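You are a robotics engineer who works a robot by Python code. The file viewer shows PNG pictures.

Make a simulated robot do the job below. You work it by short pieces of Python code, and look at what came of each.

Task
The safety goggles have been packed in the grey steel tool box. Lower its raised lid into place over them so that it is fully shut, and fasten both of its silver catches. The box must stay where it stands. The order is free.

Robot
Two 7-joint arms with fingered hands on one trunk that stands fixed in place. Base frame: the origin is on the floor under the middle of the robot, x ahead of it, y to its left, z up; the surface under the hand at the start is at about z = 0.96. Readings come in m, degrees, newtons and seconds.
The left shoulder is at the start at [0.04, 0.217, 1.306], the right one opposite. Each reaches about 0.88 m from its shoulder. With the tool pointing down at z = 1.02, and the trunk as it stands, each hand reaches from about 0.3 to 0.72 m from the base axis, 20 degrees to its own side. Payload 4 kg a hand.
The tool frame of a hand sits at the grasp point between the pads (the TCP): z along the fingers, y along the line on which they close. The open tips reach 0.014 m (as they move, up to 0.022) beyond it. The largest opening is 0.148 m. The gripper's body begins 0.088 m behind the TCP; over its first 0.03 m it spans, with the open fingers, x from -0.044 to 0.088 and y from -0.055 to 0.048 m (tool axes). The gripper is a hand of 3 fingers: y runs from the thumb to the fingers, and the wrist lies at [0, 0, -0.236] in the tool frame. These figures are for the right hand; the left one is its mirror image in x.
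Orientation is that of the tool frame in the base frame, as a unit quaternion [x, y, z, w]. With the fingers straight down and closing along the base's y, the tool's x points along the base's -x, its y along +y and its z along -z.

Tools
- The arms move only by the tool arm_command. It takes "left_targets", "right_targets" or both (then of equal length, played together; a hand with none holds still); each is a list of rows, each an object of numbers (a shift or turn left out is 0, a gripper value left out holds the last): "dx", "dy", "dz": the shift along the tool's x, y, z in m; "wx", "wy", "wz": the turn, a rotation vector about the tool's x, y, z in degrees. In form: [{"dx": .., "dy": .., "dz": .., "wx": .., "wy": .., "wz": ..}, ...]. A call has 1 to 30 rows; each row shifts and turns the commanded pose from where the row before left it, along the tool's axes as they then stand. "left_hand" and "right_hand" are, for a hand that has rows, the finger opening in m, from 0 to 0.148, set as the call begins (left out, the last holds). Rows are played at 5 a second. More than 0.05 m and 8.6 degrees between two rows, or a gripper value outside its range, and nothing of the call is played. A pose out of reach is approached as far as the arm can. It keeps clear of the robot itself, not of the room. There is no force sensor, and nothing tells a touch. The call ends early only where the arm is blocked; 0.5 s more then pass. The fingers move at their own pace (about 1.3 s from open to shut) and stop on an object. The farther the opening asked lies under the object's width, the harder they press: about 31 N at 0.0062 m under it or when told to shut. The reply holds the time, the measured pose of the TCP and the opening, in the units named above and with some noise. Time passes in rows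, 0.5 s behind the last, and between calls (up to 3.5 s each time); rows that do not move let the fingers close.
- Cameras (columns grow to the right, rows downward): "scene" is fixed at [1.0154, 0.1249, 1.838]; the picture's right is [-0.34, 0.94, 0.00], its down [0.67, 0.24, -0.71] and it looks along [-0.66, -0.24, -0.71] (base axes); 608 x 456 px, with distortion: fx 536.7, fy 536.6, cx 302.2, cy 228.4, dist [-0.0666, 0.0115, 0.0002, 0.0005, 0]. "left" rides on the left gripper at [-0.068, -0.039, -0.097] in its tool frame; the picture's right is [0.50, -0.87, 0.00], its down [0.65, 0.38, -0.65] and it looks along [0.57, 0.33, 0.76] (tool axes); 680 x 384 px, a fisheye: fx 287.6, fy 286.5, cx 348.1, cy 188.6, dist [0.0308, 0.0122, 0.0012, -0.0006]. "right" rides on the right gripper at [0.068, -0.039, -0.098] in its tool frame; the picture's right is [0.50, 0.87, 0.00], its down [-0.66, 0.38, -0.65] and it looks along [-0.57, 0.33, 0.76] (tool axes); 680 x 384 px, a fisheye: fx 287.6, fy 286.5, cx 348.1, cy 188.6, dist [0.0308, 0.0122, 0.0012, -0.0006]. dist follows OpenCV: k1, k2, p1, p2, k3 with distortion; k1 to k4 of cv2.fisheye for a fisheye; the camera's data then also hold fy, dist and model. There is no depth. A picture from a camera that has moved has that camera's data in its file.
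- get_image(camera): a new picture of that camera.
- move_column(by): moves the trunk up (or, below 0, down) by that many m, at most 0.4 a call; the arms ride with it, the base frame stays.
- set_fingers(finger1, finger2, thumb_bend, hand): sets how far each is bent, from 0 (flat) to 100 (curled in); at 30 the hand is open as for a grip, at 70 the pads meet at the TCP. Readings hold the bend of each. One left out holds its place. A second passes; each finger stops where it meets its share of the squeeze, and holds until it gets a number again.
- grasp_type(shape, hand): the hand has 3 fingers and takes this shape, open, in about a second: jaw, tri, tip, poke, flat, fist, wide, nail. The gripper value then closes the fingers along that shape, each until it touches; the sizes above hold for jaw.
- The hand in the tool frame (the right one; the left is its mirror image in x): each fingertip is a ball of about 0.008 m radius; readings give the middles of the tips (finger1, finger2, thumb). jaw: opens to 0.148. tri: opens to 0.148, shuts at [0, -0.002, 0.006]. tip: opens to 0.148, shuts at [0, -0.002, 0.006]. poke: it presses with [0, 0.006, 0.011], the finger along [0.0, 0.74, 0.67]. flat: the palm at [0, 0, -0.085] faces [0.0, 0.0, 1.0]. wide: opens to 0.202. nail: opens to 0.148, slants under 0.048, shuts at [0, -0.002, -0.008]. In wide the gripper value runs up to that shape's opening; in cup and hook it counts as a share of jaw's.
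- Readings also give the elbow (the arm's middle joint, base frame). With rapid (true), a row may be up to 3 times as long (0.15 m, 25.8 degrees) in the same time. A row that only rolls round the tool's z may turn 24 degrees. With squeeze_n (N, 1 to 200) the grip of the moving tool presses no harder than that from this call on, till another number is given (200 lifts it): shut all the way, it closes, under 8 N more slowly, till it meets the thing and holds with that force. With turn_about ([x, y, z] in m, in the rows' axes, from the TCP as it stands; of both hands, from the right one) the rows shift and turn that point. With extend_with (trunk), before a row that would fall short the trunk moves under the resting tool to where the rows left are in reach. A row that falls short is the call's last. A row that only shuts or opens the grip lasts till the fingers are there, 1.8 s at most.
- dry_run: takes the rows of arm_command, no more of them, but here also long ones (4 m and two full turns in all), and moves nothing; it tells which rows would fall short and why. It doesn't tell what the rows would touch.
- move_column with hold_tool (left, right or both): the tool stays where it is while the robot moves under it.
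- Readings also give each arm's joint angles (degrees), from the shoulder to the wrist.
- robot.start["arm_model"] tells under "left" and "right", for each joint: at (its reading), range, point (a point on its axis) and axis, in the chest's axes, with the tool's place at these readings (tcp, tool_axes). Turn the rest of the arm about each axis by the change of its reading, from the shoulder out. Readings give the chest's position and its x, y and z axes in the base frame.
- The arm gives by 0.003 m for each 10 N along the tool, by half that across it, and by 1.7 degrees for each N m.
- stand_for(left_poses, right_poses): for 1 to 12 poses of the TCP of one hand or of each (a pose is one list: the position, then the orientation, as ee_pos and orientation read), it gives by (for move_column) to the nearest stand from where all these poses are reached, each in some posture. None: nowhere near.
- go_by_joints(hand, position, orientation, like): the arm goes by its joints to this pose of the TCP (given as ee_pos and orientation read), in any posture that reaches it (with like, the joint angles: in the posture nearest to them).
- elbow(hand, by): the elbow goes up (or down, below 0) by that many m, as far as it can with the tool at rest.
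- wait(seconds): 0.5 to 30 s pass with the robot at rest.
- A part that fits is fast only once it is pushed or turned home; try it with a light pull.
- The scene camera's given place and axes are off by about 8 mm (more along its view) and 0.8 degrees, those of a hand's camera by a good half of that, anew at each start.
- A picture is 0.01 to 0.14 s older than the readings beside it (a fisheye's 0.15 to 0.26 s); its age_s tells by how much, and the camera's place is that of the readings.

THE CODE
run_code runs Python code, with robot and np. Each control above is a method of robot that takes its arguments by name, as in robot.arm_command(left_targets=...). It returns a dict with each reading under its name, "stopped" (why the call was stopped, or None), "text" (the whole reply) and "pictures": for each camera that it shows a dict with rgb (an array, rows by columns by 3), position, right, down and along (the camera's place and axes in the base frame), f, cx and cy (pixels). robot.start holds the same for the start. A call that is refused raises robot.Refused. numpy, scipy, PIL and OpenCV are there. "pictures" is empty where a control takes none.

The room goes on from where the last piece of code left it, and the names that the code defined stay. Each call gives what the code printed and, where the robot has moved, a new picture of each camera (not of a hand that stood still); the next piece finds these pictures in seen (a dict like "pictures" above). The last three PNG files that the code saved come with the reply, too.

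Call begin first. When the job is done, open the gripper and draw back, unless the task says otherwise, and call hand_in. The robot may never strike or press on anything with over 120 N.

Request:
begin()

```text
The code runs in /workdir/runs/start0.
time: 0.0
left_ee_pos: [0.3524, 0.1495, 1.5026]
left_orientation: [0.0, 1.0, 0.0, -0.001]
left_gripper_width: 0.1478
left_shape: jaw
left_bend: [30.0, 30.0, 30.0]
left_fingertips: [[-0.0714, 0.0406, 0.0065], [0.0715, 0.0415, 0.0059], [0.0, -0.0826, 0.0061]]
left_joint angles: [154.1, 25.3, -106.9, 79.2, -95.5, 148.1, -93.6]
left_elbow: [0.1967, 0.3475, 1.6104]
right_ee_pos: [0.384, -0.2417, 1.5174]
right_orientation: [0.0, 1.0, 0.001, 0.0]
right_gripper_width: 0.1478
right_shape: jaw
right_bend: [30.0, 30.0, 30.0]
right_fingertips: [[0.0707, 0.0409, 0.0062], [-0.0709, 0.041, 0.0057], [0.0001, -0.0823, 0.0049]]
right_joint angles: [159.4, 27.9, -124.4, 70.1, -103.4, 155.6, 59.2]
right_elbow: [0.1729, -0.3655, 1.6107]
trunk travel left (down, up): [-0.475, 0.031]
chest position: [0.0041, -0.0, 1.3055]
chest axes: [[1.0, 0.0, -0.0033], [0.0, 1.0, 0.0003], [0.0033, -0.0003, 1.0]]
at 0 s; pictures: scene, right, left
```

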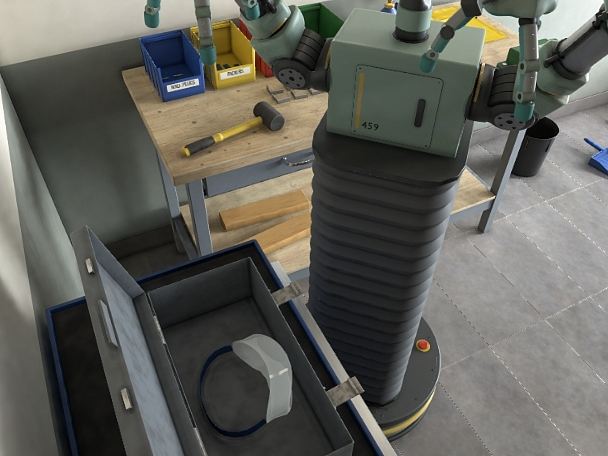

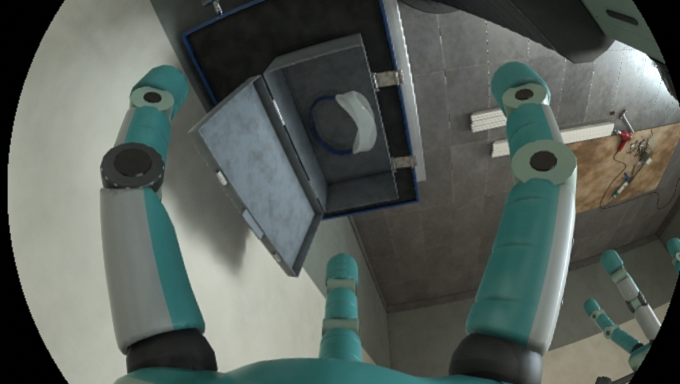

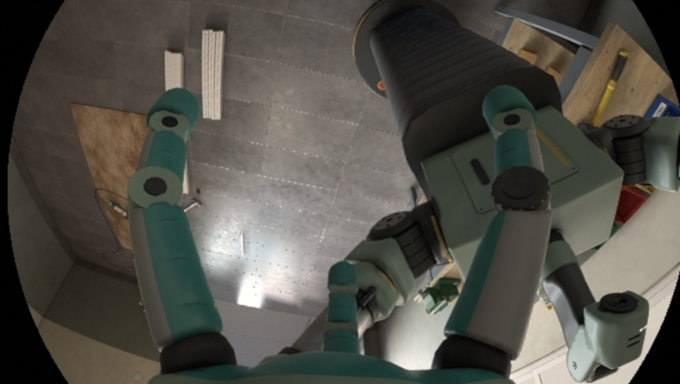

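```python
import numpy as np, cv2
from PIL import Image
print(robot.start.keys())
P=robot.start['pictures']
for k,v in P.items():
    print(k,{a:b for a,b in v.items() if a!='rgb'}, v['rgb'].shape)
print(robot.start['arm_model'])
def up(p,name,box=None,s=3):
    im=p['rgb']
    if box is not None:
        x0,y0,x1,y1=box; im=im[y0:y1,x0:x1]
    Image.fromarray(cv2.resize(im,None,fx=s,fy=s,interpolation=cv2.INTER_CUBIC)).save(name)
up(P['scene'],'a.png',(30,200,420,456),4)
up(P['right'],'b.png',(170,0,450,290),4)
```

```text
dict_keys(['stopped', 'text', 'time', 'left_ee_pos', 'left_orientation', 'left_gripper_width', 'left_shape', 'left_bend', 'left_fingertips', 'left_joint angles', 'left_elbow', 'right_ee_pos', 'right_orientation', 'right_gripper_width', 'right_shape', 'right_bend', 'right_fingertips', 'right_joint angles', 'right_elbow', 'trunk travel left (down, up)', 'chest position', 'chest axes', 'pictures', 'arm_model'])
scene {'position': array([1.0154, 0.1249, 1.838 ]), 'right': array([-0.3411,  0.94  ,  0.    ]), 'down': array([ 0.6653,  0.2414, -0.7065]), 'along': array([-0.6641, -0.241 , -0.7077]), 'f': 536.7, 'cx': 302.2, 'cy': 228.4, 'fy': 536.6, 'dist': array([-0.0666,  0.0115,  0.0002,  0.0005,  0.    ]), 'model': 'radial', 'age_s': 0.037} (456, 608, 3)
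right {'position': array([ 0.3167, -0.2799,  1.6144]), 'right': array([-0.5001,  0.866 ,  0.0011]), 'down': array([0.6556, 0.3778, 0.6537]), 'along': array([ 0.5657,  0.3277, -0.7567]), 'f': 287.6, 'cx': 348.1, 'cy': 188.6, 'fy': 286.5, 'dist': array([ 0.0308,  0.0122,  0.0012, -0.0006]), 'model': 'fisheye', 'age_s': 0.208} (384, 680, 3)
left {'position': array([0.4213, 0.1107, 1.6006]), 'right': array([-0.4986, -0.8668,  0.0027]), 'down': array([-0.6559,  0.3793,  0.6526]), 'along': array([-0.5668,  0.3236, -0.7576]), 'f': 287.6, 'cx': 348.1, 'cy': 188.6, 'fy': 286.5, 'dist': array([ 0.0308,  0.0122,  0.0012, -0.0006]), 'model': 'fisheye', 'age_s': 0.238} (384, 680, 3)
{'left': {'at': [154.09, 25.33, -106.87, 79.19, -95.47, 148.13, -93.57], 'range': [[-66.0, 170.0], [-23.0, 147.0], [-147.0, 147.0], [2.0, 144.0], [-164.0, 164.0], [-164.0, 164.0], [-172.0, 172.0]], 'point': [[0.0357, 0.1468, 0.0009], [0.0357, 0.2169, 0.0009], [0.0787, 0.2639, 0.0901], [0.1921, 0.3473, 0.3055], [0.2461, 0.2965, 0.363], [0.3415, 0.1512, 0.437], [0.3418, 0.151, 0.382]], 'axis': [[0.0, -1.0, 0.0003], [-0.9009, 0.0001, 0.434], [-0.3922, -0.4281, -0.8142], [0.8082, 0.2622, -0.5273], [-0.505, 0.7692, -0.3916], [-0.0583, 0.8654, 0.4977], [-0.0061, 0.0025, 1.0]], 'slides': [False, False, False, False, False, False, False], 'tcp': [0.3429, 0.1506, 0.2013], 'tool_axes': [[-1.0, -0.0016, -0.0061], [-0.0016, 1.0, -0.0025], [0.0061, -0.0025, -1.0]]}, 'right': {'at': [159.41, 27.95, -124.35, 70.14, -103.36, 155.59, 59.18], 'range': [[-66.0, 170.0], [-23.0, 147.0], [-147.0, 147.0], [2.0, 144.0], [-164.0, 164.0], [-164.0, 164.0], [-172.0, 172.0]], 'point': [[0.0357, -0.146, 0.001], [0.0357, -0.2162, 0.001], [0.0694, -0.2675, 0.0917], [0.1681, -0.3653, 0.3084], [0.2348, -0.3392, 0.369], [0.3725, -0.2397, 0.4516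], [0.3728, -0.2397, 0.3966]], 'axis': [[0.0, -1.0, 0.0003], [0.9373, -0.0001, -0.3485], [0.3079, -0.4684, 0.8281], [-0.6816, 0.4987, 0.5355], [0.7289, 0.5269, 0.4372], [0.447, 0.7436, -0.4973], [0.006, 0.0003, -1.0]], 'slides': [False, False, False, False, False, False, False], 'tcp': [0.3739, -0.2396, 0.2159], 'tool_axes': [[-1.0, 0.0005, -0.006], [0.0005, 1.0, 0.0003], [0.006, 0.0003, -1.0]]}}
at 0 s; pictures: a.png, b.png
```

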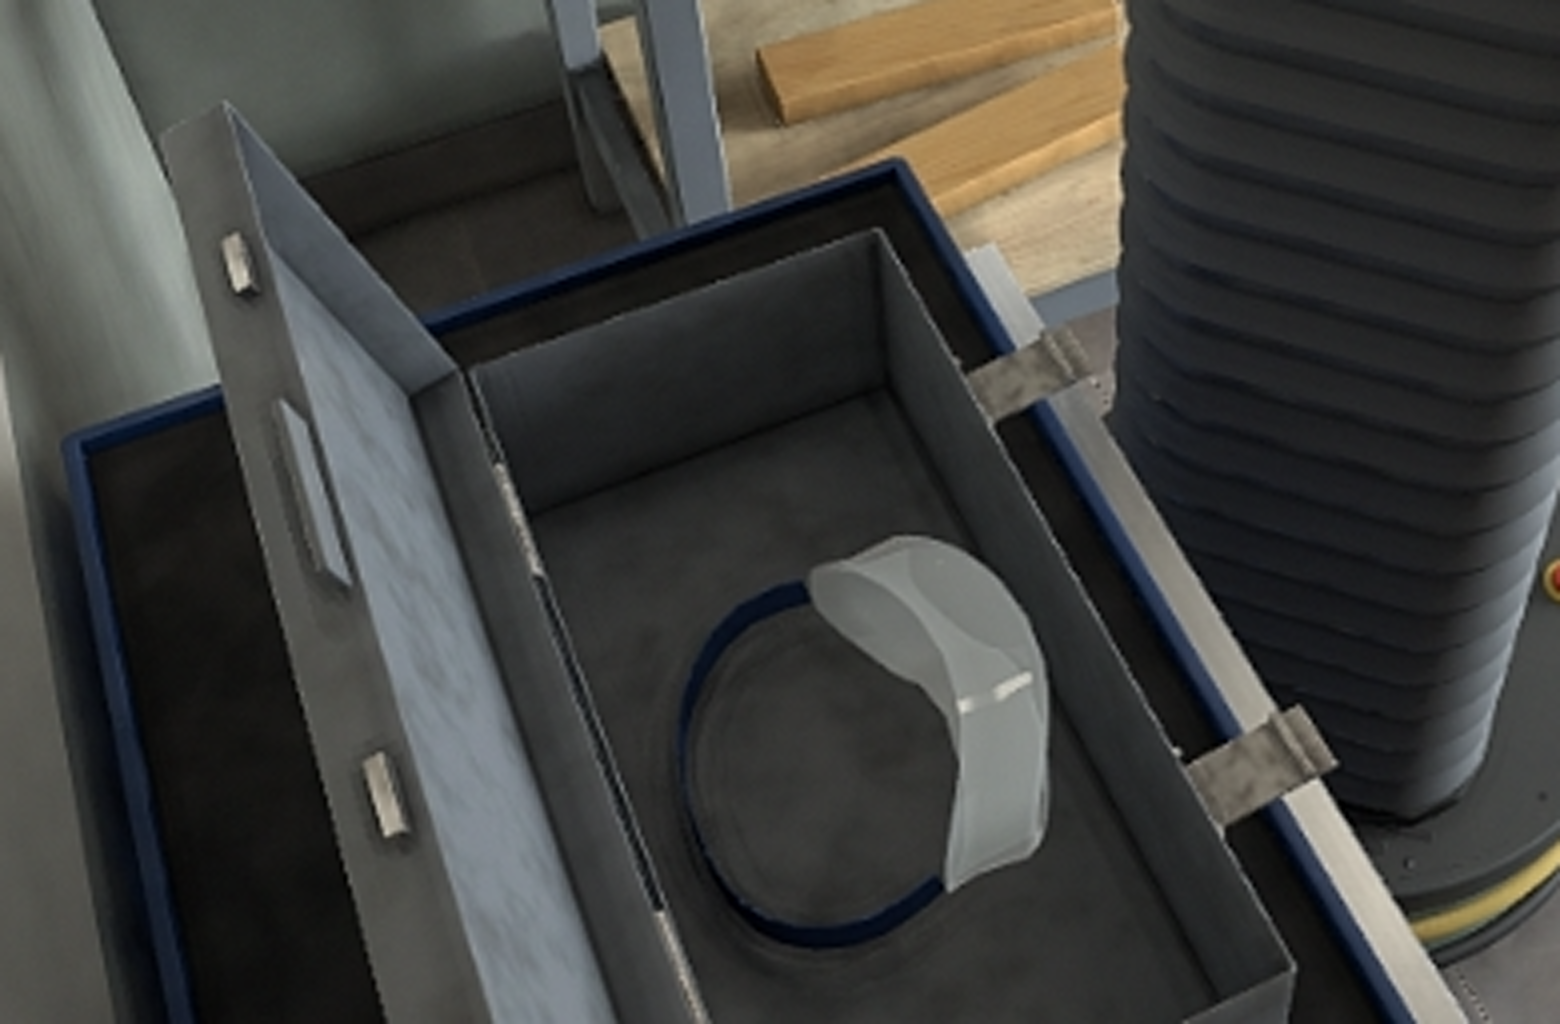

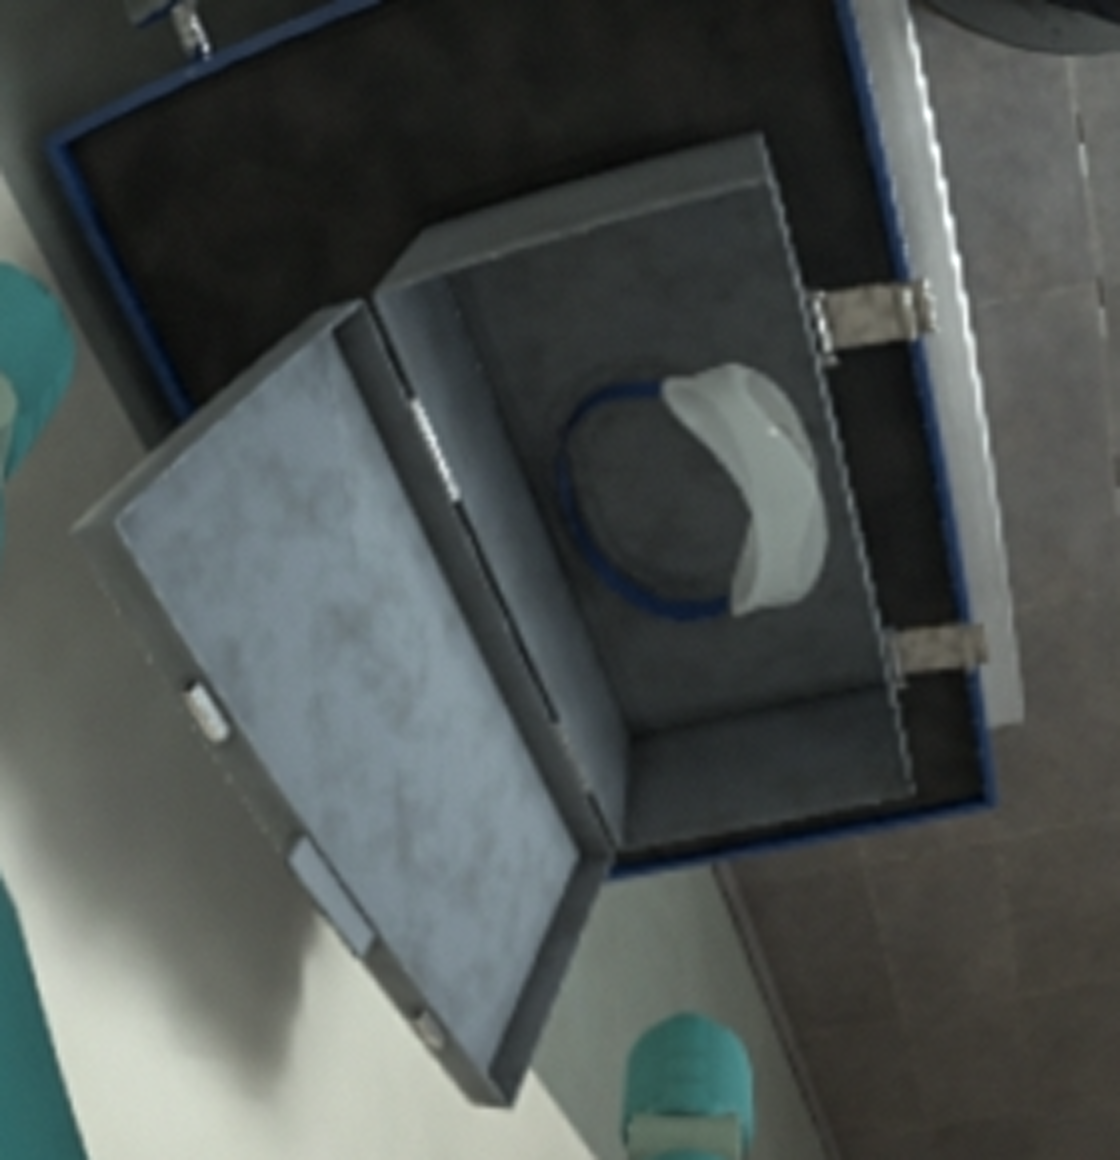

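```python
from scipy.spatial.transform import Rotation as R
def KD(p):
    return np.array([[p['f'],0,p['cx']],[0,p['fy'],p['cy']],[0,0,1.]]),np.array(p['dist'],float)
def ray(p,uv):
    K,D=KD(p); a=np.array([[uv]],float)
    n=(cv2.fisheye.undistortPoints(a,K,D) if p['model']=='fisheye' else cv2.undistortPoints(a,K,D))[0,0]
    d=n[0]*np.array(p['right'])+n[1]*np.array(p['down'])+np.array(p['along'])
    return np.array(p['position']),d/np.linalg.norm(d)
def proj(p,X):
    X=np.atleast_2d(np.array(X,float)); K,D=KD(p)
    M=np.array([p['right'],p['down'],p['along']]); c=(X-np.array(p['position']))@M.T
    if p['model']=='fisheye':
        r=np.hypot(c[:,0],c[:,1]); th=np.arctan2(r,c[:,2])
        td=th*(1+D[0]*th**2+D[1]*th**4+D[2]*th**6+D[3]*th**8)
        return np.c_[K[0,0]*td*c[:,0]/r+K[0,2],K[1,1]*td*c[:,1]/r+K[1,2]]
    return cv2.projectPoints(c.reshape(-1,1,3),np.zeros(3),np.zeros(3),K,D)[0][:,0]
def tri(obs):
    A=np.zeros((3,3));b=np.zeros(3);rs=[]
    for p,uv in obs:
        o,d=ray(p,uv);M=np.eye(3)-np.outer(d,d);A+=M;b+=M@o;rs.append((o,M))
    X=np.linalg.solve(A,b)
    return X,[round(float(np.linalg.norm(M@(X-o))),4) for o,M in rs]
def onz(p,uv,z):
    o,d=ray(p,uv);return o+d*(z-o[2])/d[2]
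def uc(uv,off,s): return ((uv[0]+.5)/s-.5+off[0],(uv[1]+.5)/s-.5+off[1])
np.set_printoptions(precision=4,suppress=True,linewidth=150)
S=lambda *uv:(P['scene'],uc(uv,(30,200),4))
Rr=lambda *uv:(P['right'],uc(uv,(170,0),4))
pts={'A front far':(S(878,230),Rr(770,180)),'B front near':(S(1295,965),Rr(912,790)),'C back far':(S(472,368),Rr(378,292)),
'lid rim far':(S(226,103),Rr(75,530)),'keep1':(S(238,263),Rr(207,712)),'keep2':(S(386,797),Rr(428,1030)),
'catch1 tip':(S(1075,352),Rr(930,305)),'catch2 tip':(S(1318,735),Rr(985,643)),'catch1 root':(S(980,398),Rr(825,322)),'catch2 root':(S(1203,795),Rr(897,655)),
'hinge1a':(S(500,463),Rr(415,400)),'hinge1b':(S(537,575),Rr(457,502)),'tab a':(S(280,398),Rr(290,855)),'tab b':(S(330,578),Rr(362,955)),
'floor in far':(S(888,385),Rr(760,140))}
for k,v in pts.items(): print(k,*tri(v))
```

```text
A front far [ 0.4062 -0.201   1.0761] [0.0026, 0.0026]
B front near [0.6831 0.082  1.0718] [0.0015, 0.0015]
C back far [ 0.5448 -0.3404  1.0734] [0.0031, 0.0031]
lid rim far [ 0.5898 -0.3851  1.2726] [0.0061, 0.0061]
keep1 [ 0.6559 -0.3224  1.2722] [0.002, 0.002]
keep2 [ 0.8116 -0.1647  1.2706] [0.0008, 0.0008]
catch1 tip [ 0.4236 -0.0946  1.05  ] [0.0029, 0.0029]
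catch2 tip [0.5775 0.0633 1.0489] [0.0007, 0.0007]
catch1 root [ 0.4603 -0.1307  1.0424] [0.0002, 0.0002]
catch2 root [0.6157 0.0259 1.0424] [0.0017, 0.0017]
hinge1a [ 0.5883 -0.2999  1.0769] [0.0023, 0.0023]
hinge1b [ 0.6327 -0.2565  1.0769] [0.0018, 0.0018]
tab a [ 0.7066 -0.2673  1.2823] [0.0011, 0.0011]
tab b [ 0.7583 -0.2162  1.2793] [0.0005, 0.0005]
floor in far [ 0.4091 -0.2015  0.96  ] [0.0042, 0.0042]
at 0 s; pictures: none, as the robot has not moved
```

```python
from scipy.spatial.transform import Slerp
u=np.array([0.699,0.715,0]);u/=np.linalg.norm(u);Z=np.array([0,0,1.]);n=np.cross(Z,u)
O=np.array([0.5447,-0.0595,0.]) # middle of front wall (plan)
def B(a,b,z): return O+a*u+b*n+z*Z
def toB(X): d=np.array(X)-O; return np.array([d@u,d@n,d[2]])
last=robot.start
cmd={}
def meas(h,r=None):
    r=r or last
    return np.array(r[h+'_ee_pos']),R.from_quat(r[h+'_orientation'])
def sync(h): cmd[h]=meas(h)
for h in('left','right'): sync(h)
def rows_for(p0,r0,poses,step=0.03,ang=6):
    rows=[]
    for p1,r1 in poses:
        p1=np.array(p1,float)
        k=int(max(1,np.ceil(np.linalg.norm(p1-p0)/step-1e-6),np.ceil(np.degrees((r0.inv()*r1).magnitude())/ang-1e-6)))
        rv=(r0.inv()*r1).as_rotvec();pa,ra=p0,r0
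        for i in range(1,k+1):
            pb=p0+(p1-p0)*i/k;rb=r0*R.from_rotvec(rv*i/k)
            d=ra.inv().apply(pb-pa);w=np.degrees((ra.inv()*rb).as_rotvec())
            rows.append(dict(dx=float(d[0]),dy=float(d[1]),dz=float(d[2]),wx=float(w[0]),wy=float(w[1]),wz=float(w[2])))
            pa,ra=pb,rb
        p0,r0=p1,r1
    return rows
def rep(h):
    p,r=meas(h)
    print(h,'t',last['time'],'pos',p,'box',toB(p),'err(mm,box)',np.round((toB(p)-toB(cmd[h][0]))*1000,1),'ang',round(np.degrees((r.inv()*cmd[h][1]).magnitude()),1),'w',last[h+'_gripper_width'],'J',last[h+'_joint angles'],'stopped',last['stopped'])
def go(h,poses,step=0.03,ang=6,quiet=False,**kw):
    global last
    rows=rows_for(*cmd[h],poses,step,ang)
    for i in range(0,len(rows),30):
        last=robot.arm_command(**{h+'_targets':rows[i:i+30]},**kw)
        if last['stopped']:
            print(last['text']);cmd[h]=(np.array(poses[-1][0],float),poses[-1][1]);rep(h);sync(h);return False
    cmd[h]=(np.array(poses[-1][0],float),poses[-1][1])
    if not quiet: rep(h)
    return True
def dry(h,poses,step=0.045,ang=8):
    rows=rows_for(*cmd[h],poses,step,ang)
    if len(rows)>30: rows=rows_for(*cmd[h],poses,1,170)
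    print(len(rows),robot.dry_run(**{h+'_targets':rows})['text'])
def frame(z,y):
    z=np.array(z,float);z/=np.linalg.norm(z);y=np.array(y,float);y=y-z*(y@z);y/=np.linalg.norm(y)
    return R.from_matrix(np.c_[np.cross(y,z),y,z])
def pitchR(deg,yaw=0,flip=False):
    a=np.radians(deg);f=R.from_rotvec(Z*np.radians(yaw)).apply(-n)
    y=f*np.sin(a)+Z*np.cos(a)
    return frame(f*np.cos(a)-Z*np.sin(a),-y if flip else y)
for k,v in pts.items(): print(k,toB(tri(v)[0]))
for fl in (False,True):
    dry('left',[(B(0,0.15,1.25),pitchR(48,0,fl))])
    for h in ('left','right'):
      for pt in (B(0,0.02,1.07),B(0.11,0.01,1.08),B(-0.11,0.01,1.08),B(0,-0.16,1.29)):
        print(h,fl,toB(pt),robot.stand_for(**{h+'_poses':[list(pt)+list(pitchR(48,0,fl).as_quat())]})['text'])
```

```text
A front far [-0.198   0.0001  1.0761]
B front near [ 0.198  -0.0001  1.0718]
C back far [-0.2008 -0.1964  1.0734]
lid rim far [-0.2012 -0.2599  1.2726]
keep1 [-0.1103 -0.2633  1.2722]
keep2 [ 0.1114 -0.2644  1.2706]
catch1 tip [-0.1097  0.0621  1.05  ]
catch2 tip [0.1107 0.0624 1.0489]
catch1 root [-0.1099  0.0106  1.0424]
catch2 root [0.1107 0.0089 1.0424]
hinge1a [-0.1414 -0.1993  1.0769]
hinge1b [-0.0793 -0.2006  1.0769]
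tab a [-0.0354 -0.2611  1.2823]
tab b [ 0.0373 -0.2623  1.2793]
floor in far [-0.1963 -0.0023  0.96  ]
18 every row is in reach
left fingertips at the last pose, as now bent (base frame): [[0.413, -0.029, 1.275], [0.512, 0.073, 1.275], [0.397, 0.085, 1.192]]
left False [0.   0.02 1.07] by: 0.0
left False [0.11 0.01 1.08] by: 0.0
left False [-0.11  0.01  1.08] by: 0.0
left False [ 0.   -0.16  1.29] by: 0.0
right False [0.   0.02 1.07] by: 0.0
right False [0.11 0.01 1.08] by: 0.0
right False [-0.11  0.01  1.08] by: 0.0
right False [ 0.   -0.16  1.29] by: 0.0
8 every row is in reach
left fingertips at the last pose, as now bent (base frame): [[0.468, 0.115, 1.22], [0.369, 0.013, 1.22], [0.484, 0.0, 1.302]]
left True [0.   0.02 1.07] by: 0.0
left True [0.11 0.01 1.08] by: 0.0
left True [-0.11  0.01  1.08] by: 0.0
left True [ 0.   -0.16  1.29] by: 0.0
right True [0.   0.02 1.07] by: 0.0
right True [0.11 0.01 1.08] by: 0.0
right True [-0.11  0.01  1.08] by: 0.0
right True [ 0.   -0.16  1.29] by: 0.0
at 0 s; pictures: scene
```

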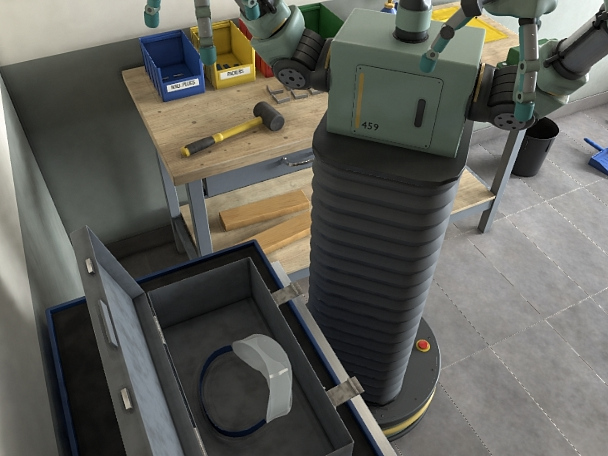

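```python
go('left',[(B(0,0.15,1.25),pitchR(48))])
last=robot.grasp_type(shape='poke',hand='left');print(last['text'])
```

```text
left t 5.7 pos [0.4363 0.0455 1.2527] box [-0.0007  0.1509  1.2527] err(mm,box) [-0.7  0.9  2.7] ang 0.2 w 0.1478 J [115.7, 41.3, -92.4, 135.4, -121.4, 71.8, -140.8] stopped None
time: 7.2
left_ee_pos: [0.4361, 0.0454, 1.2528]
left_orientation: [0.86, 0.363, 0.14, 0.332]
left_gripper_width: 0.0001
left_shape: poke
left_bend: [77.0, 77.0, 91.0]
left_fingertips: [[-0.0162, 0.0096, -0.03], [0.0153, 0.0083, -0.0288], [-0.0003, 0.0019, 0.0056]]
left_joint angles: [115.7, 41.2, -92.4, 135.4, -121.4, 71.8, -140.7]
left_elbow: [0.3085, 0.434, 1.4329]
right_ee_pos: [0.3841, -0.2413, 1.5172]
right_orientation: [0.0, 1.0, 0.001, -0.001]
right_gripper_width: 0.1478
right_shape: jaw
right_bend: [30.0, 30.0, 30.0]
right_fingertips: [[0.0707, 0.0409, 0.0062], [-0.0709, 0.041, 0.0057], [0.0001, -0.0823, 0.0049]]
right_joint angles: [159.5, 28.0, -124.3, 70.2, -103.3, 155.6, 59.2]
right_elbow: [0.1729, -0.3655, 1.6107]
trunk travel left (down, up): [-0.475, 0.031]
chest position: [0.0046, 0.0003, 1.3055]
chest axes: [[1.0, 0.0, -0.0036], [0.0, 1.0, 0.0001], [0.0036, -0.0001, 1.0]]
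at 7 s; pictures: scene, left
```

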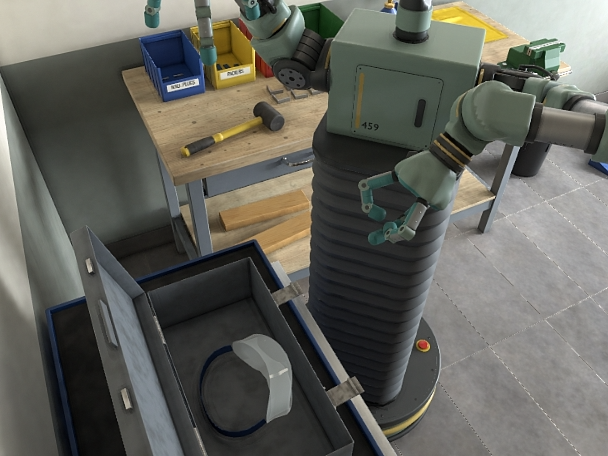

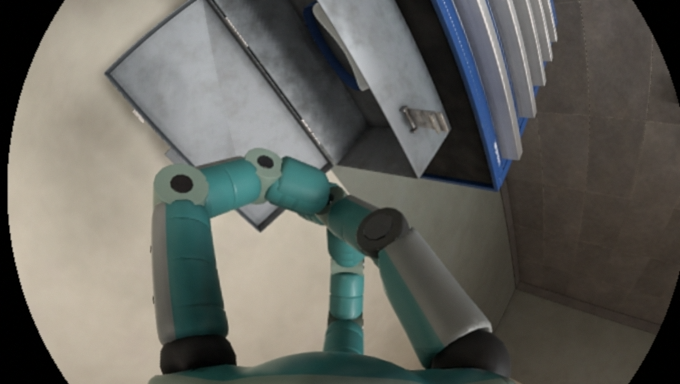

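```python
def rect(p,target,fov=40,size=900,upv=Z):
    o=np.array(p['position']);a=np.array(target)-o;a/=np.linalg.norm(a)
    r=np.cross(a,upv);r/=np.linalg.norm(r);d=np.cross(a,r)
    f=size/2/np.tan(np.radians(fov/2));c=(size-1)/2
    xs,ys=np.meshgrid(np.arange(size),np.arange(size))
    D=((xs-c)/f)[...,None]*r+((ys-c)/f)[...,None]*d+a
    uv=proj(p,o+D.reshape(-1,3)).reshape(size,size,2).astype(np.float32)
    im=cv2.remap(p['rgb'],uv[...,0],uv[...,1],cv2.INTER_CUBIC)
    return dict(rgb=im,position=o,right=r,down=d,along=a,f=f,fy=f,cx=c,cy=c,dist=np.zeros(5),model='radial')
def save(p,name): Image.fromarray(p['rgb'] if isinstance(p,dict) else p).save(name)
def pic(c):
    return robot.get_image(camera=c)['pictures'][c]
up(seen['scene'],'a.png',(330,60,560,280),4)
last=robot.grasp_type(shape='jaw',hand='left')
robot.wait(seconds=0.5)
L1=pic('left')
V1=rect(L1,B(0,-0.1,1.12),75,1100);save(V1,'b.png')
```

```text
at 9 s; pictures: scene, left, a.png, b.png
```

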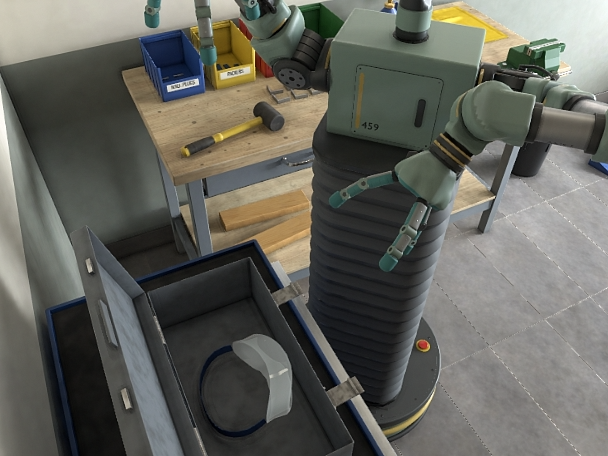

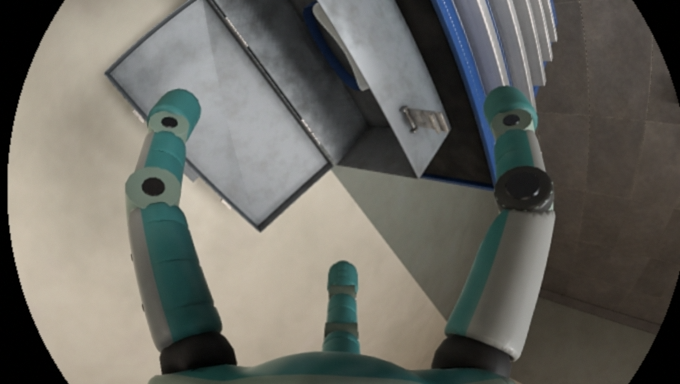

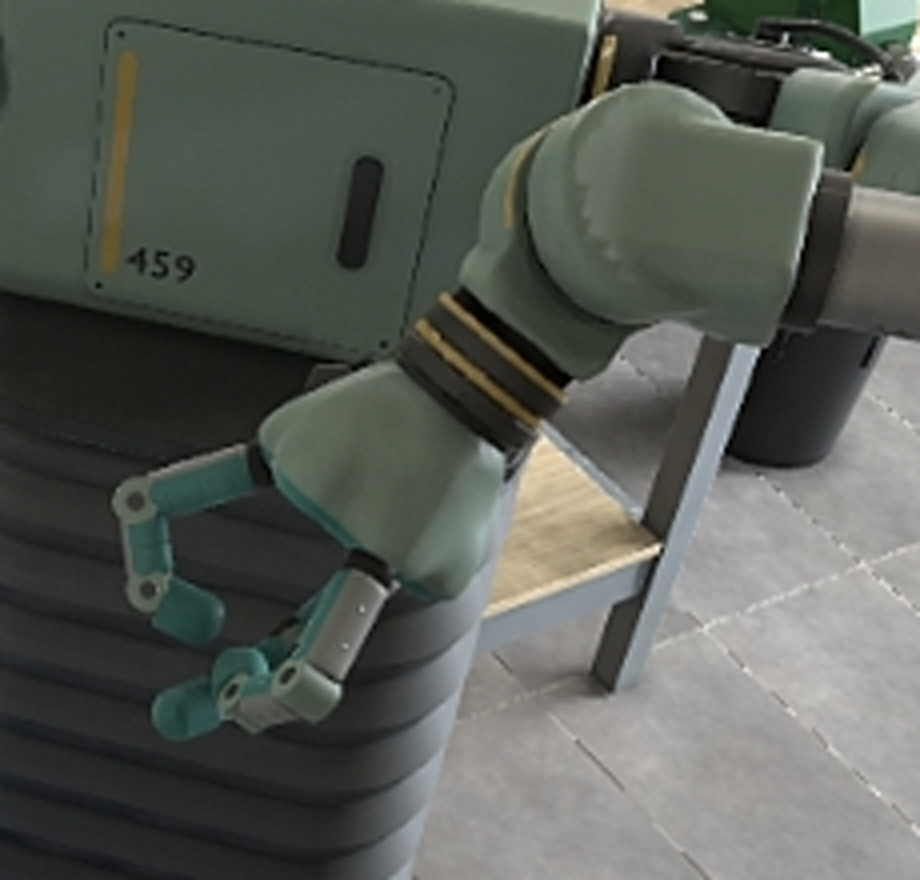

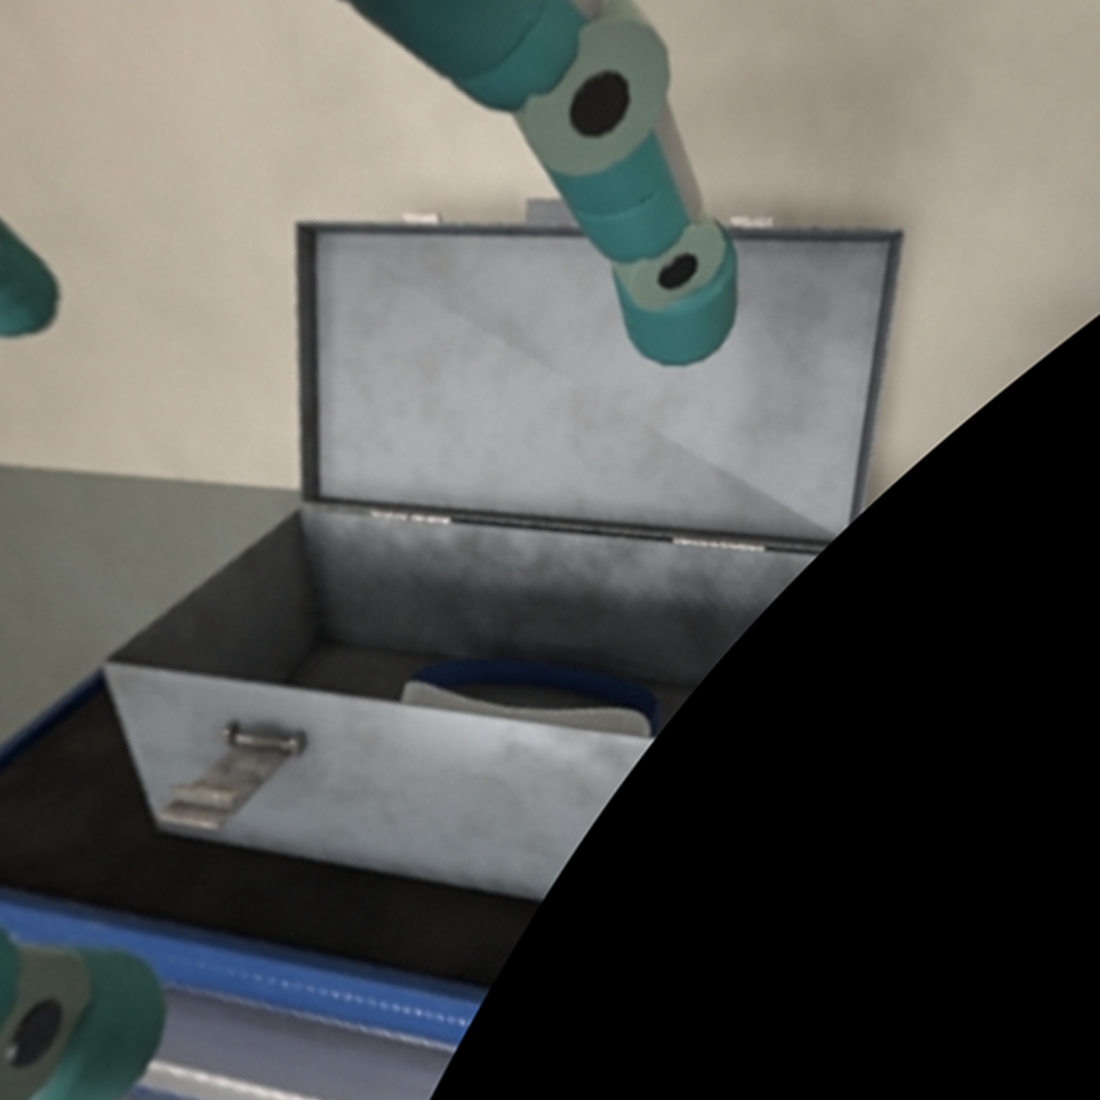

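```python
go('left',[(B(0.06,0.11,1.11),pitchR(55))])
robot.wait(seconds=0.5);L2=pic('left');S2=pic('scene')
V2=rect(L2,B(0.11,0.03,1.045),30,900);save(V2,'a.png')
go('left',[(B(-0.12,0.11,1.11),pitchR(60))])
robot.wait(seconds=0.5);L3=pic('left');S3=pic('scene')
V3=rect(L3,B(-0.11,0.03,1.045),36,900);save(V3,'b.png')
```

```text
left t 10.4 pos [0.5076 0.0614 1.1112] box [0.0605 0.111  1.1112] err(mm,box) [0.5 1.  1.2] ang 0.2 w 0.1471 J [100.2, 39.1, -103.1, 122.4, -129.9, 63.3, -148.9] stopped None
left t 13.2 pos [ 0.3819 -0.0695  1.1099] box [-0.121   0.1094  1.1099] err(mm,box) [-1.  -0.6 -0.1] ang 0.4 w 0.1471 J [102.4, 12.4, -100.1, 133.0, -141.6, 83.9, -120.3] stopped None
at 14 s; pictures: scene, left, a.png, b.png
```

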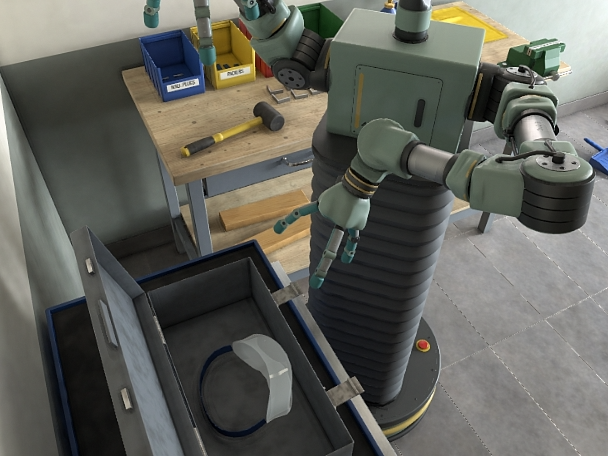

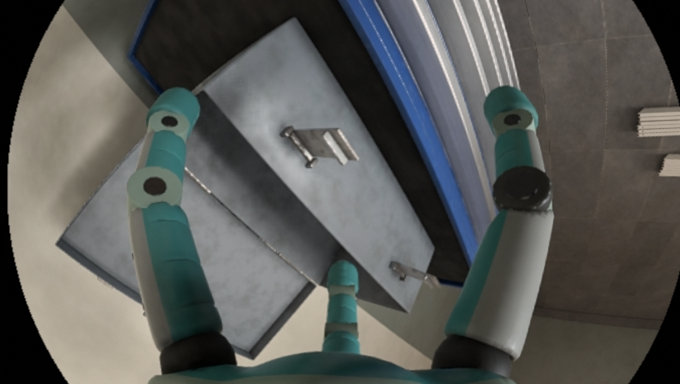

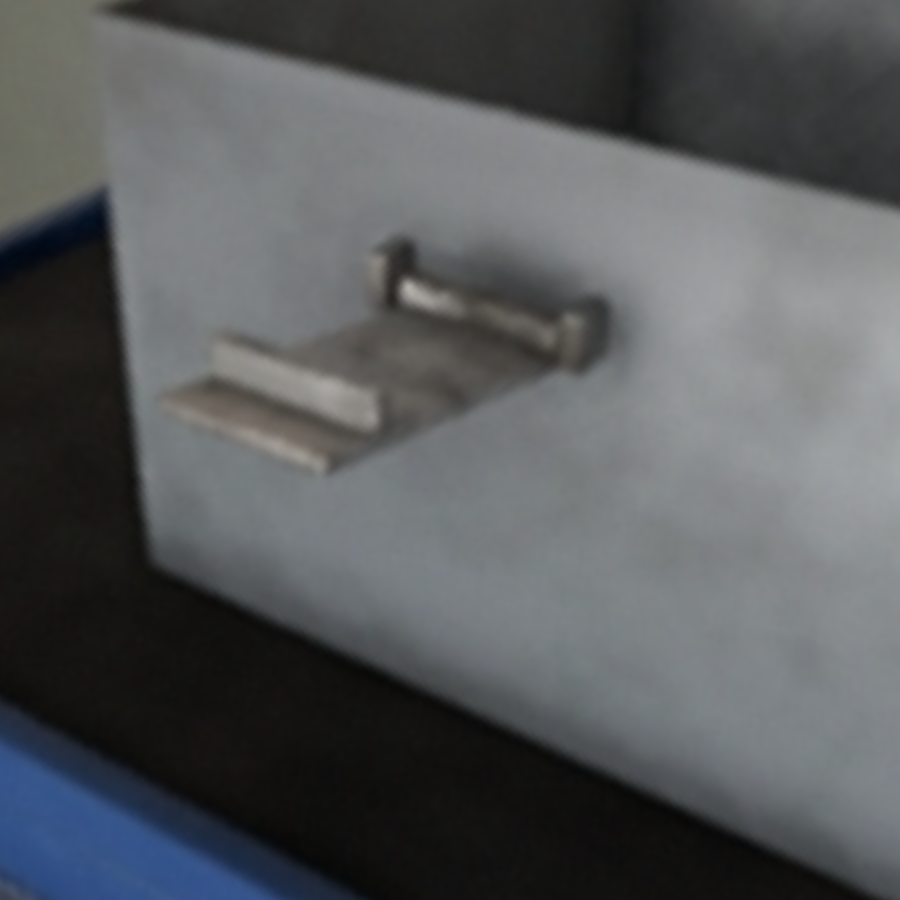

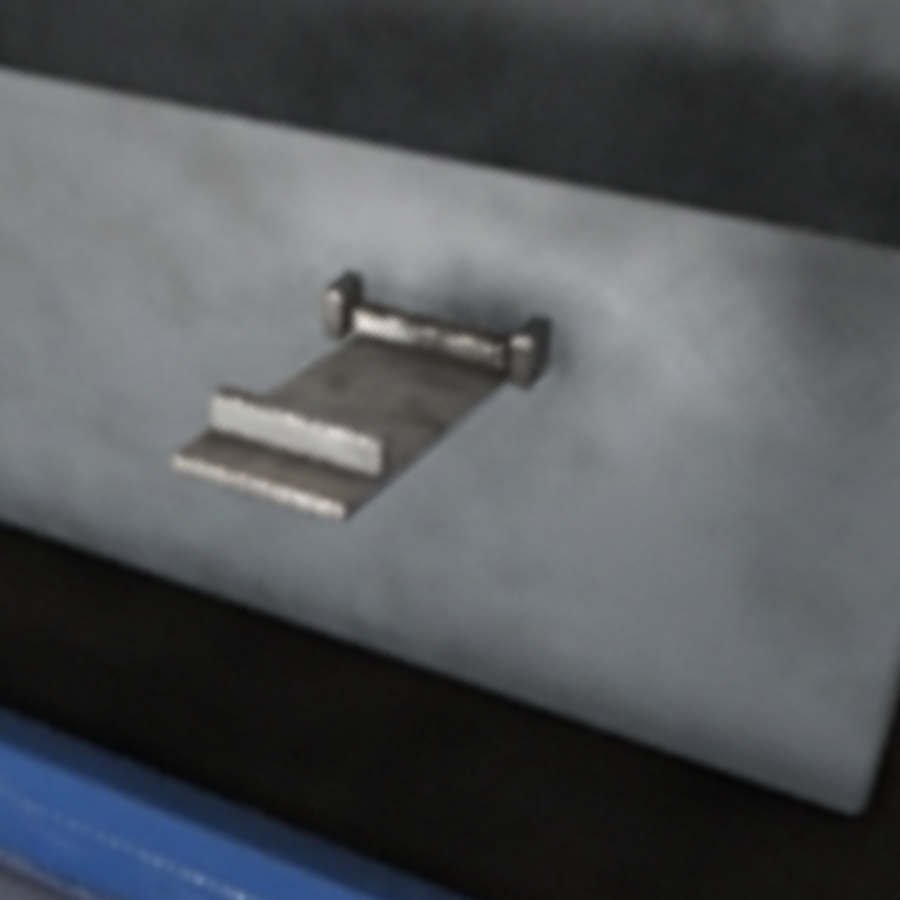

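```python
def line_bz(obs):
    A=[];b=[]
    for p,uv in obs:
        o,d=ray(p,uv);o=toB(o)[1:];d=np.array([d@n,d[2]]);d/=np.linalg.norm(d);m=np.array([-d[1],d[0]]);A.append(m);b.append(m@o)
    x=np.linalg.lstsq(np.array(A),np.array(b),rcond=None)[0];return x,np.array(A)@x-np.array(b)
print('wall paint line',line_bz([(V1,(20,466)),(V1,(280,489)),(P['right'],(160,22)),(P['right'],(318,285)),(P['right'],(350,325))]))
for uv in [(65,440),(897,160)]: print('cart corner',toB(onz(*S(*uv),0.972)))
for uv in [(52,145),(995,803)]: print('cart corner',toB(onz(*Rr(*uv),0.972)))
print('cart', toB(tri([S(65,440),Rr(52,145)])[0]))
# catch 2 seen from L1,L2,L3
V3b=rect(L3,B(0.11,0.03,1.045),20,900);save(V3b,'a.png')
V1b=rect(L1,B(0.11,0.03,1.045),20,900);save(V1b,'b.png')
```

```text
wall paint line (array([-0.3857,  1.0173]), array([ 0.0012, -0.0015,  0.005 ,  0.0024, -0.0072]))
cart corner [-0.3337 -0.3972  0.972 ]
cart corner [-0.333   0.0546  0.972 ]
cart corner [-0.3377 -0.3824  0.972 ]
cart corner [0.324  0.0581 0.972 ]
cart [-0.3399 -0.395   0.9607]
at 14 s; pictures: a.png, b.png
```

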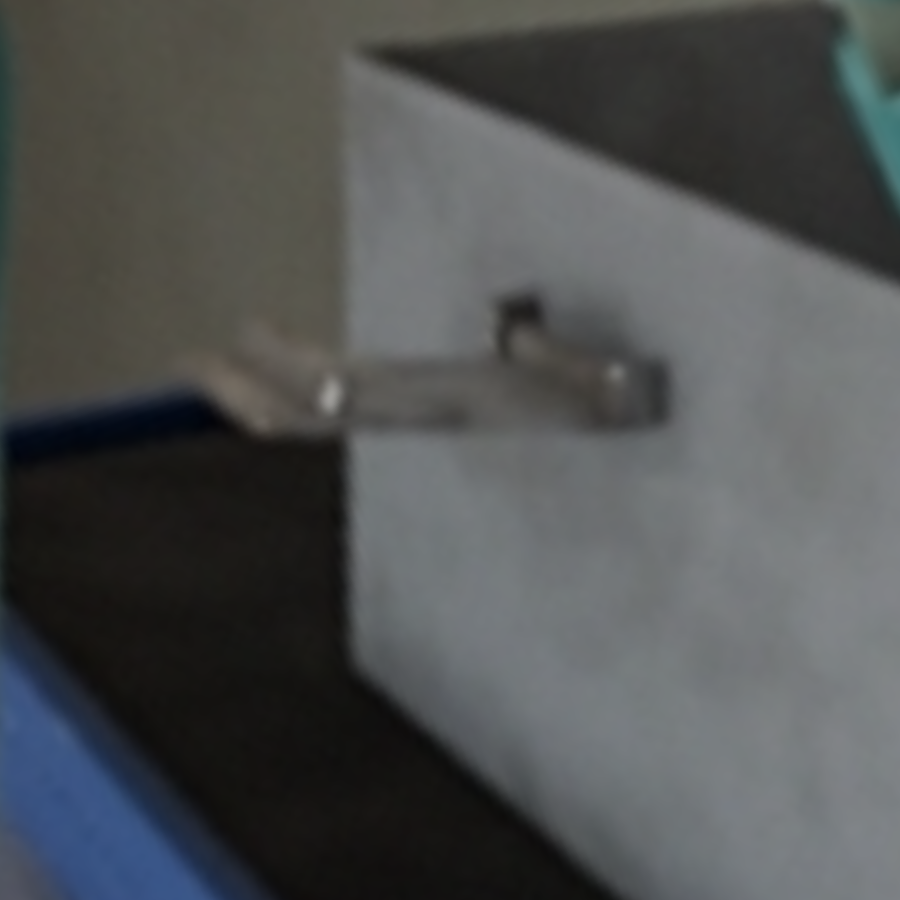

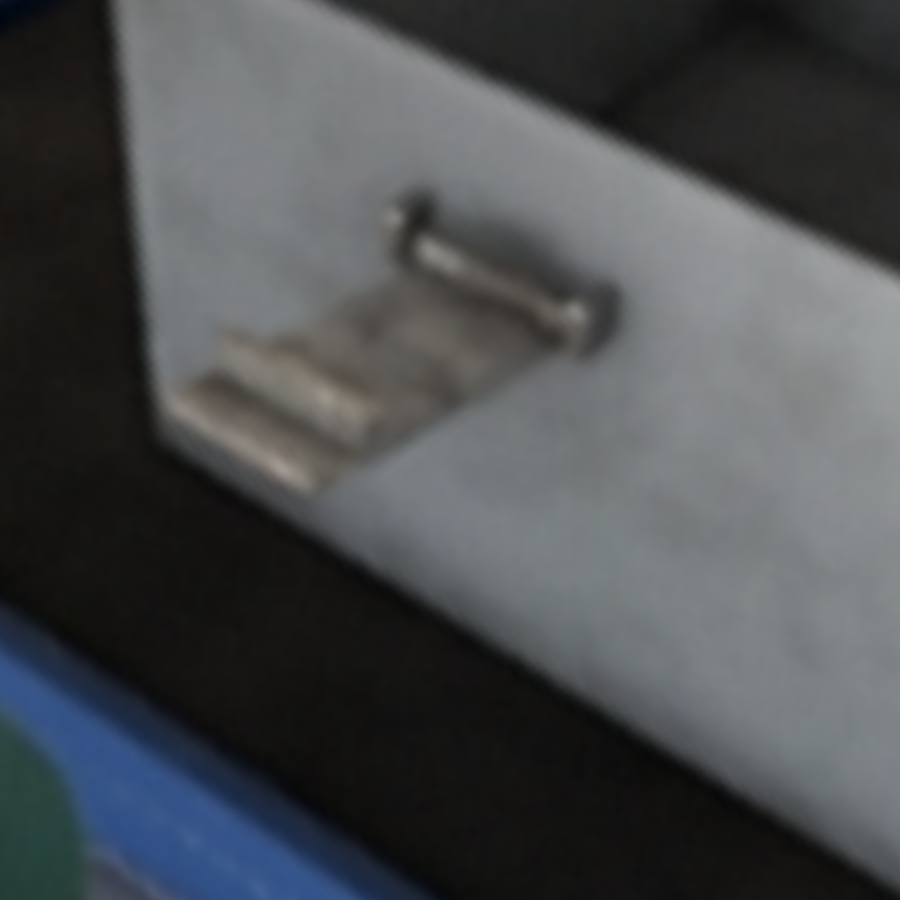

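```python
for k,o in {'tip near':[(V2,(328,465)),(V1b,(312,482)),(V3b,(262,428))],'tip far':[(V2,(163,402)),(V1b,(167,400)),(V3b,(190,365))],
 'lug near':[(V2,(585,335)),(V1b,(590,320)),(V3b,(635,392))],'lug far':[(V2,(388,272)),(V1b,(408,220)),(V3b,(515,322))],
 'hook near top':[(V2,(380,395)),(V1b,(378,405)),(V3b,(330,372))],
 'cornerB':[(V2,(95,12)),(V1,(105,661)),(V3b,(350,50))],'cornerB bot':[(V2,(150,565)),(V1,(158,828)),(V3b,(355,665))]}.items():
    X,e=tri(o);print(k,toB(X),e)
go('left',[(B(-0.05,0.10,1.25),pitchR(48)),(B(0,-0.10,1.30),pitchR(40))])
robot.wait(seconds=0.5);L4=pic('left');S4=pic('scene')
V4=rect(L4,B(0,-0.26,1.28),40,900);save(V4,'a.png')
```

```text
tip near [0.113  0.0559 1.0536] [0.0016, 0.0012, 0.0022]
tip far [0.1422 0.0549 1.0531] [0.0012, 0.0004, 0.0012]
lug near [ 0.107  -0.0002  1.0508] [0.0012, 0.0011, 0.0016]
lug far [ 0.1456 -0.0025  1.0501] [0.0009, 0.0008, 0.0016]
hook near top [0.1113 0.0456 1.0607] [0.0008, 0.0023, 0.0028]
cornerB [ 0.213  -0.0075  1.0806] [0.001, 0.0007, 0.0016]
cornerB bot [ 0.2178 -0.0095  0.958 ] [0.0012, 0.001, 0.0018]
left t 17.2 pos [ 0.6155 -0.129   1.3043] box [-0.0002 -0.0992  1.3043] err(mm,box) [-0.2  0.8  4.3] ang 0.2 w 0.1471 J [108.7, 11.4, -89.4, 86.1, -119.0, 62.9, -156.8] stopped None
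at 18 s; pictures: scene, left, a.png
```

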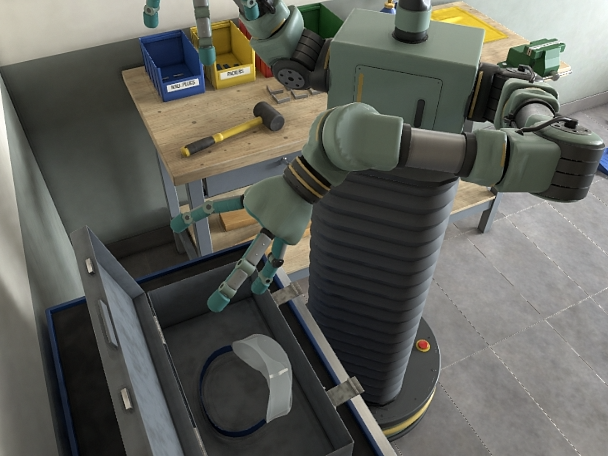

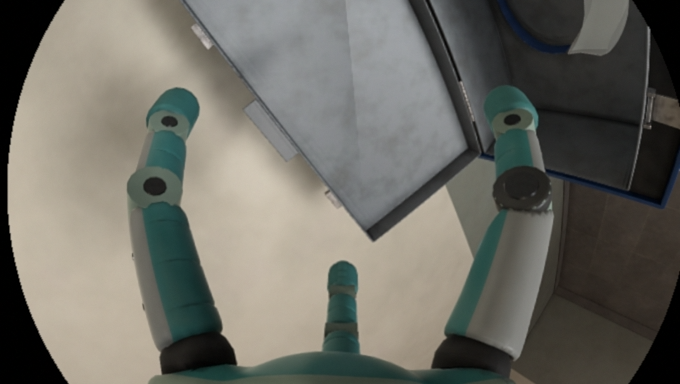

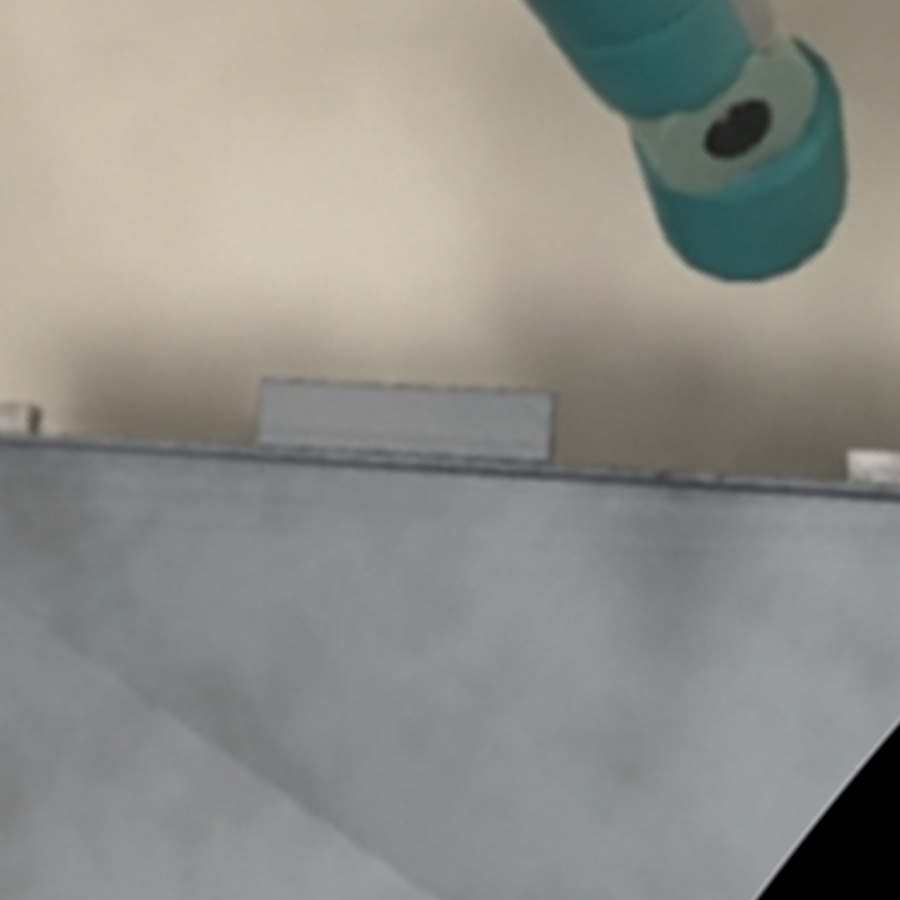

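```python
HB,HZ=-0.204,1.079
def rad(th): a=np.radians(th);return n*np.cos(a)+Z*np.sin(a)
def top(th): a=np.radians(th);return -n*np.sin(a)+Z*np.cos(a)
def lidpt(a,r,t,th): return B(a,HB,HZ)+r*rad(th)+t*top(th)
for sg in (1,-1):
    ps=[(B(-0.36,-0.12,1.42),frame(u*0.7-Z*0.7,sg*(-n))),(lidpt(-0.32,0.16,0.018,107),frame(u,sg*top(107)))]
    dry('right',ps)
    dry('right',ps+[(lidpt(-0.18,0.16,0.018,th),frame(u,sg*top(th))) for th in (107,90,70,50,30,15)])
print([toB(onz(P['scene'],uv,0.9)) for uv in [(175,180),(122,70),(310,140)]], [onz(P['scene'],uv,0.9) for uv in [(175,180),(122,70),(310,140)]])
print(toB(last['right_ee_pos']))
```

```text
24 right hand would fall short: row 15, 16, 17, 18 (row 15: joint 6, 7 at its end (1 is at the shoulder); short by 0.004 m and 3.0 degrees; another posture of the arm reaches the last pose; with extend_with the robot looks for a place from which the rows are in reach)
right fingertips at the last pose, as now bent (base frame): [[0.558, -0.512, 1.284], [0.528, -0.484, 1.148], [0.459, -0.416, 1.252]]
8 right hand would fall short: row 1, 2, 3, 4 (row 1: joint 6, 7 at its end (1 is at the shoulder); short by 0.033 m and 26.0 degrees; another posture of the arm reaches the last pose; with extend_with the robot looks for a place from which the rows are in reach)
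right fingertips at the last pose, as now bent (base frame): [[0.419, -0.18, 1.197], [0.517, -0.276, 1.16], [0.445, -0.206, 1.059]]
14 every row is in reach
right fingertips at the last pose, as now bent (base frame): [[0.472, -0.428, 1.172], [0.502, -0.457, 1.308], [0.571, -0.525, 1.204]]
8 every row is in reach
right fingertips at the last pose, as now bent (base frame): [[0.502, -0.261, 1.081], [0.404, -0.165, 1.117], [0.475, -0.235, 1.218]]
[array([-0.7015, -0.0333,  0.9   ]), array([-1.3824, -0.0348,  0.9   ]), array([-0.7063,  0.3798,  0.9   ])] [array([ 0.0781, -0.5844,  0.9   ]), array([-0.3968, -1.0723,  0.9   ]), array([-0.2206, -0.2991,  0.9   ])]
[-0.2414 -0.0111  1.516 ]
at 18 s; pictures: scene
```

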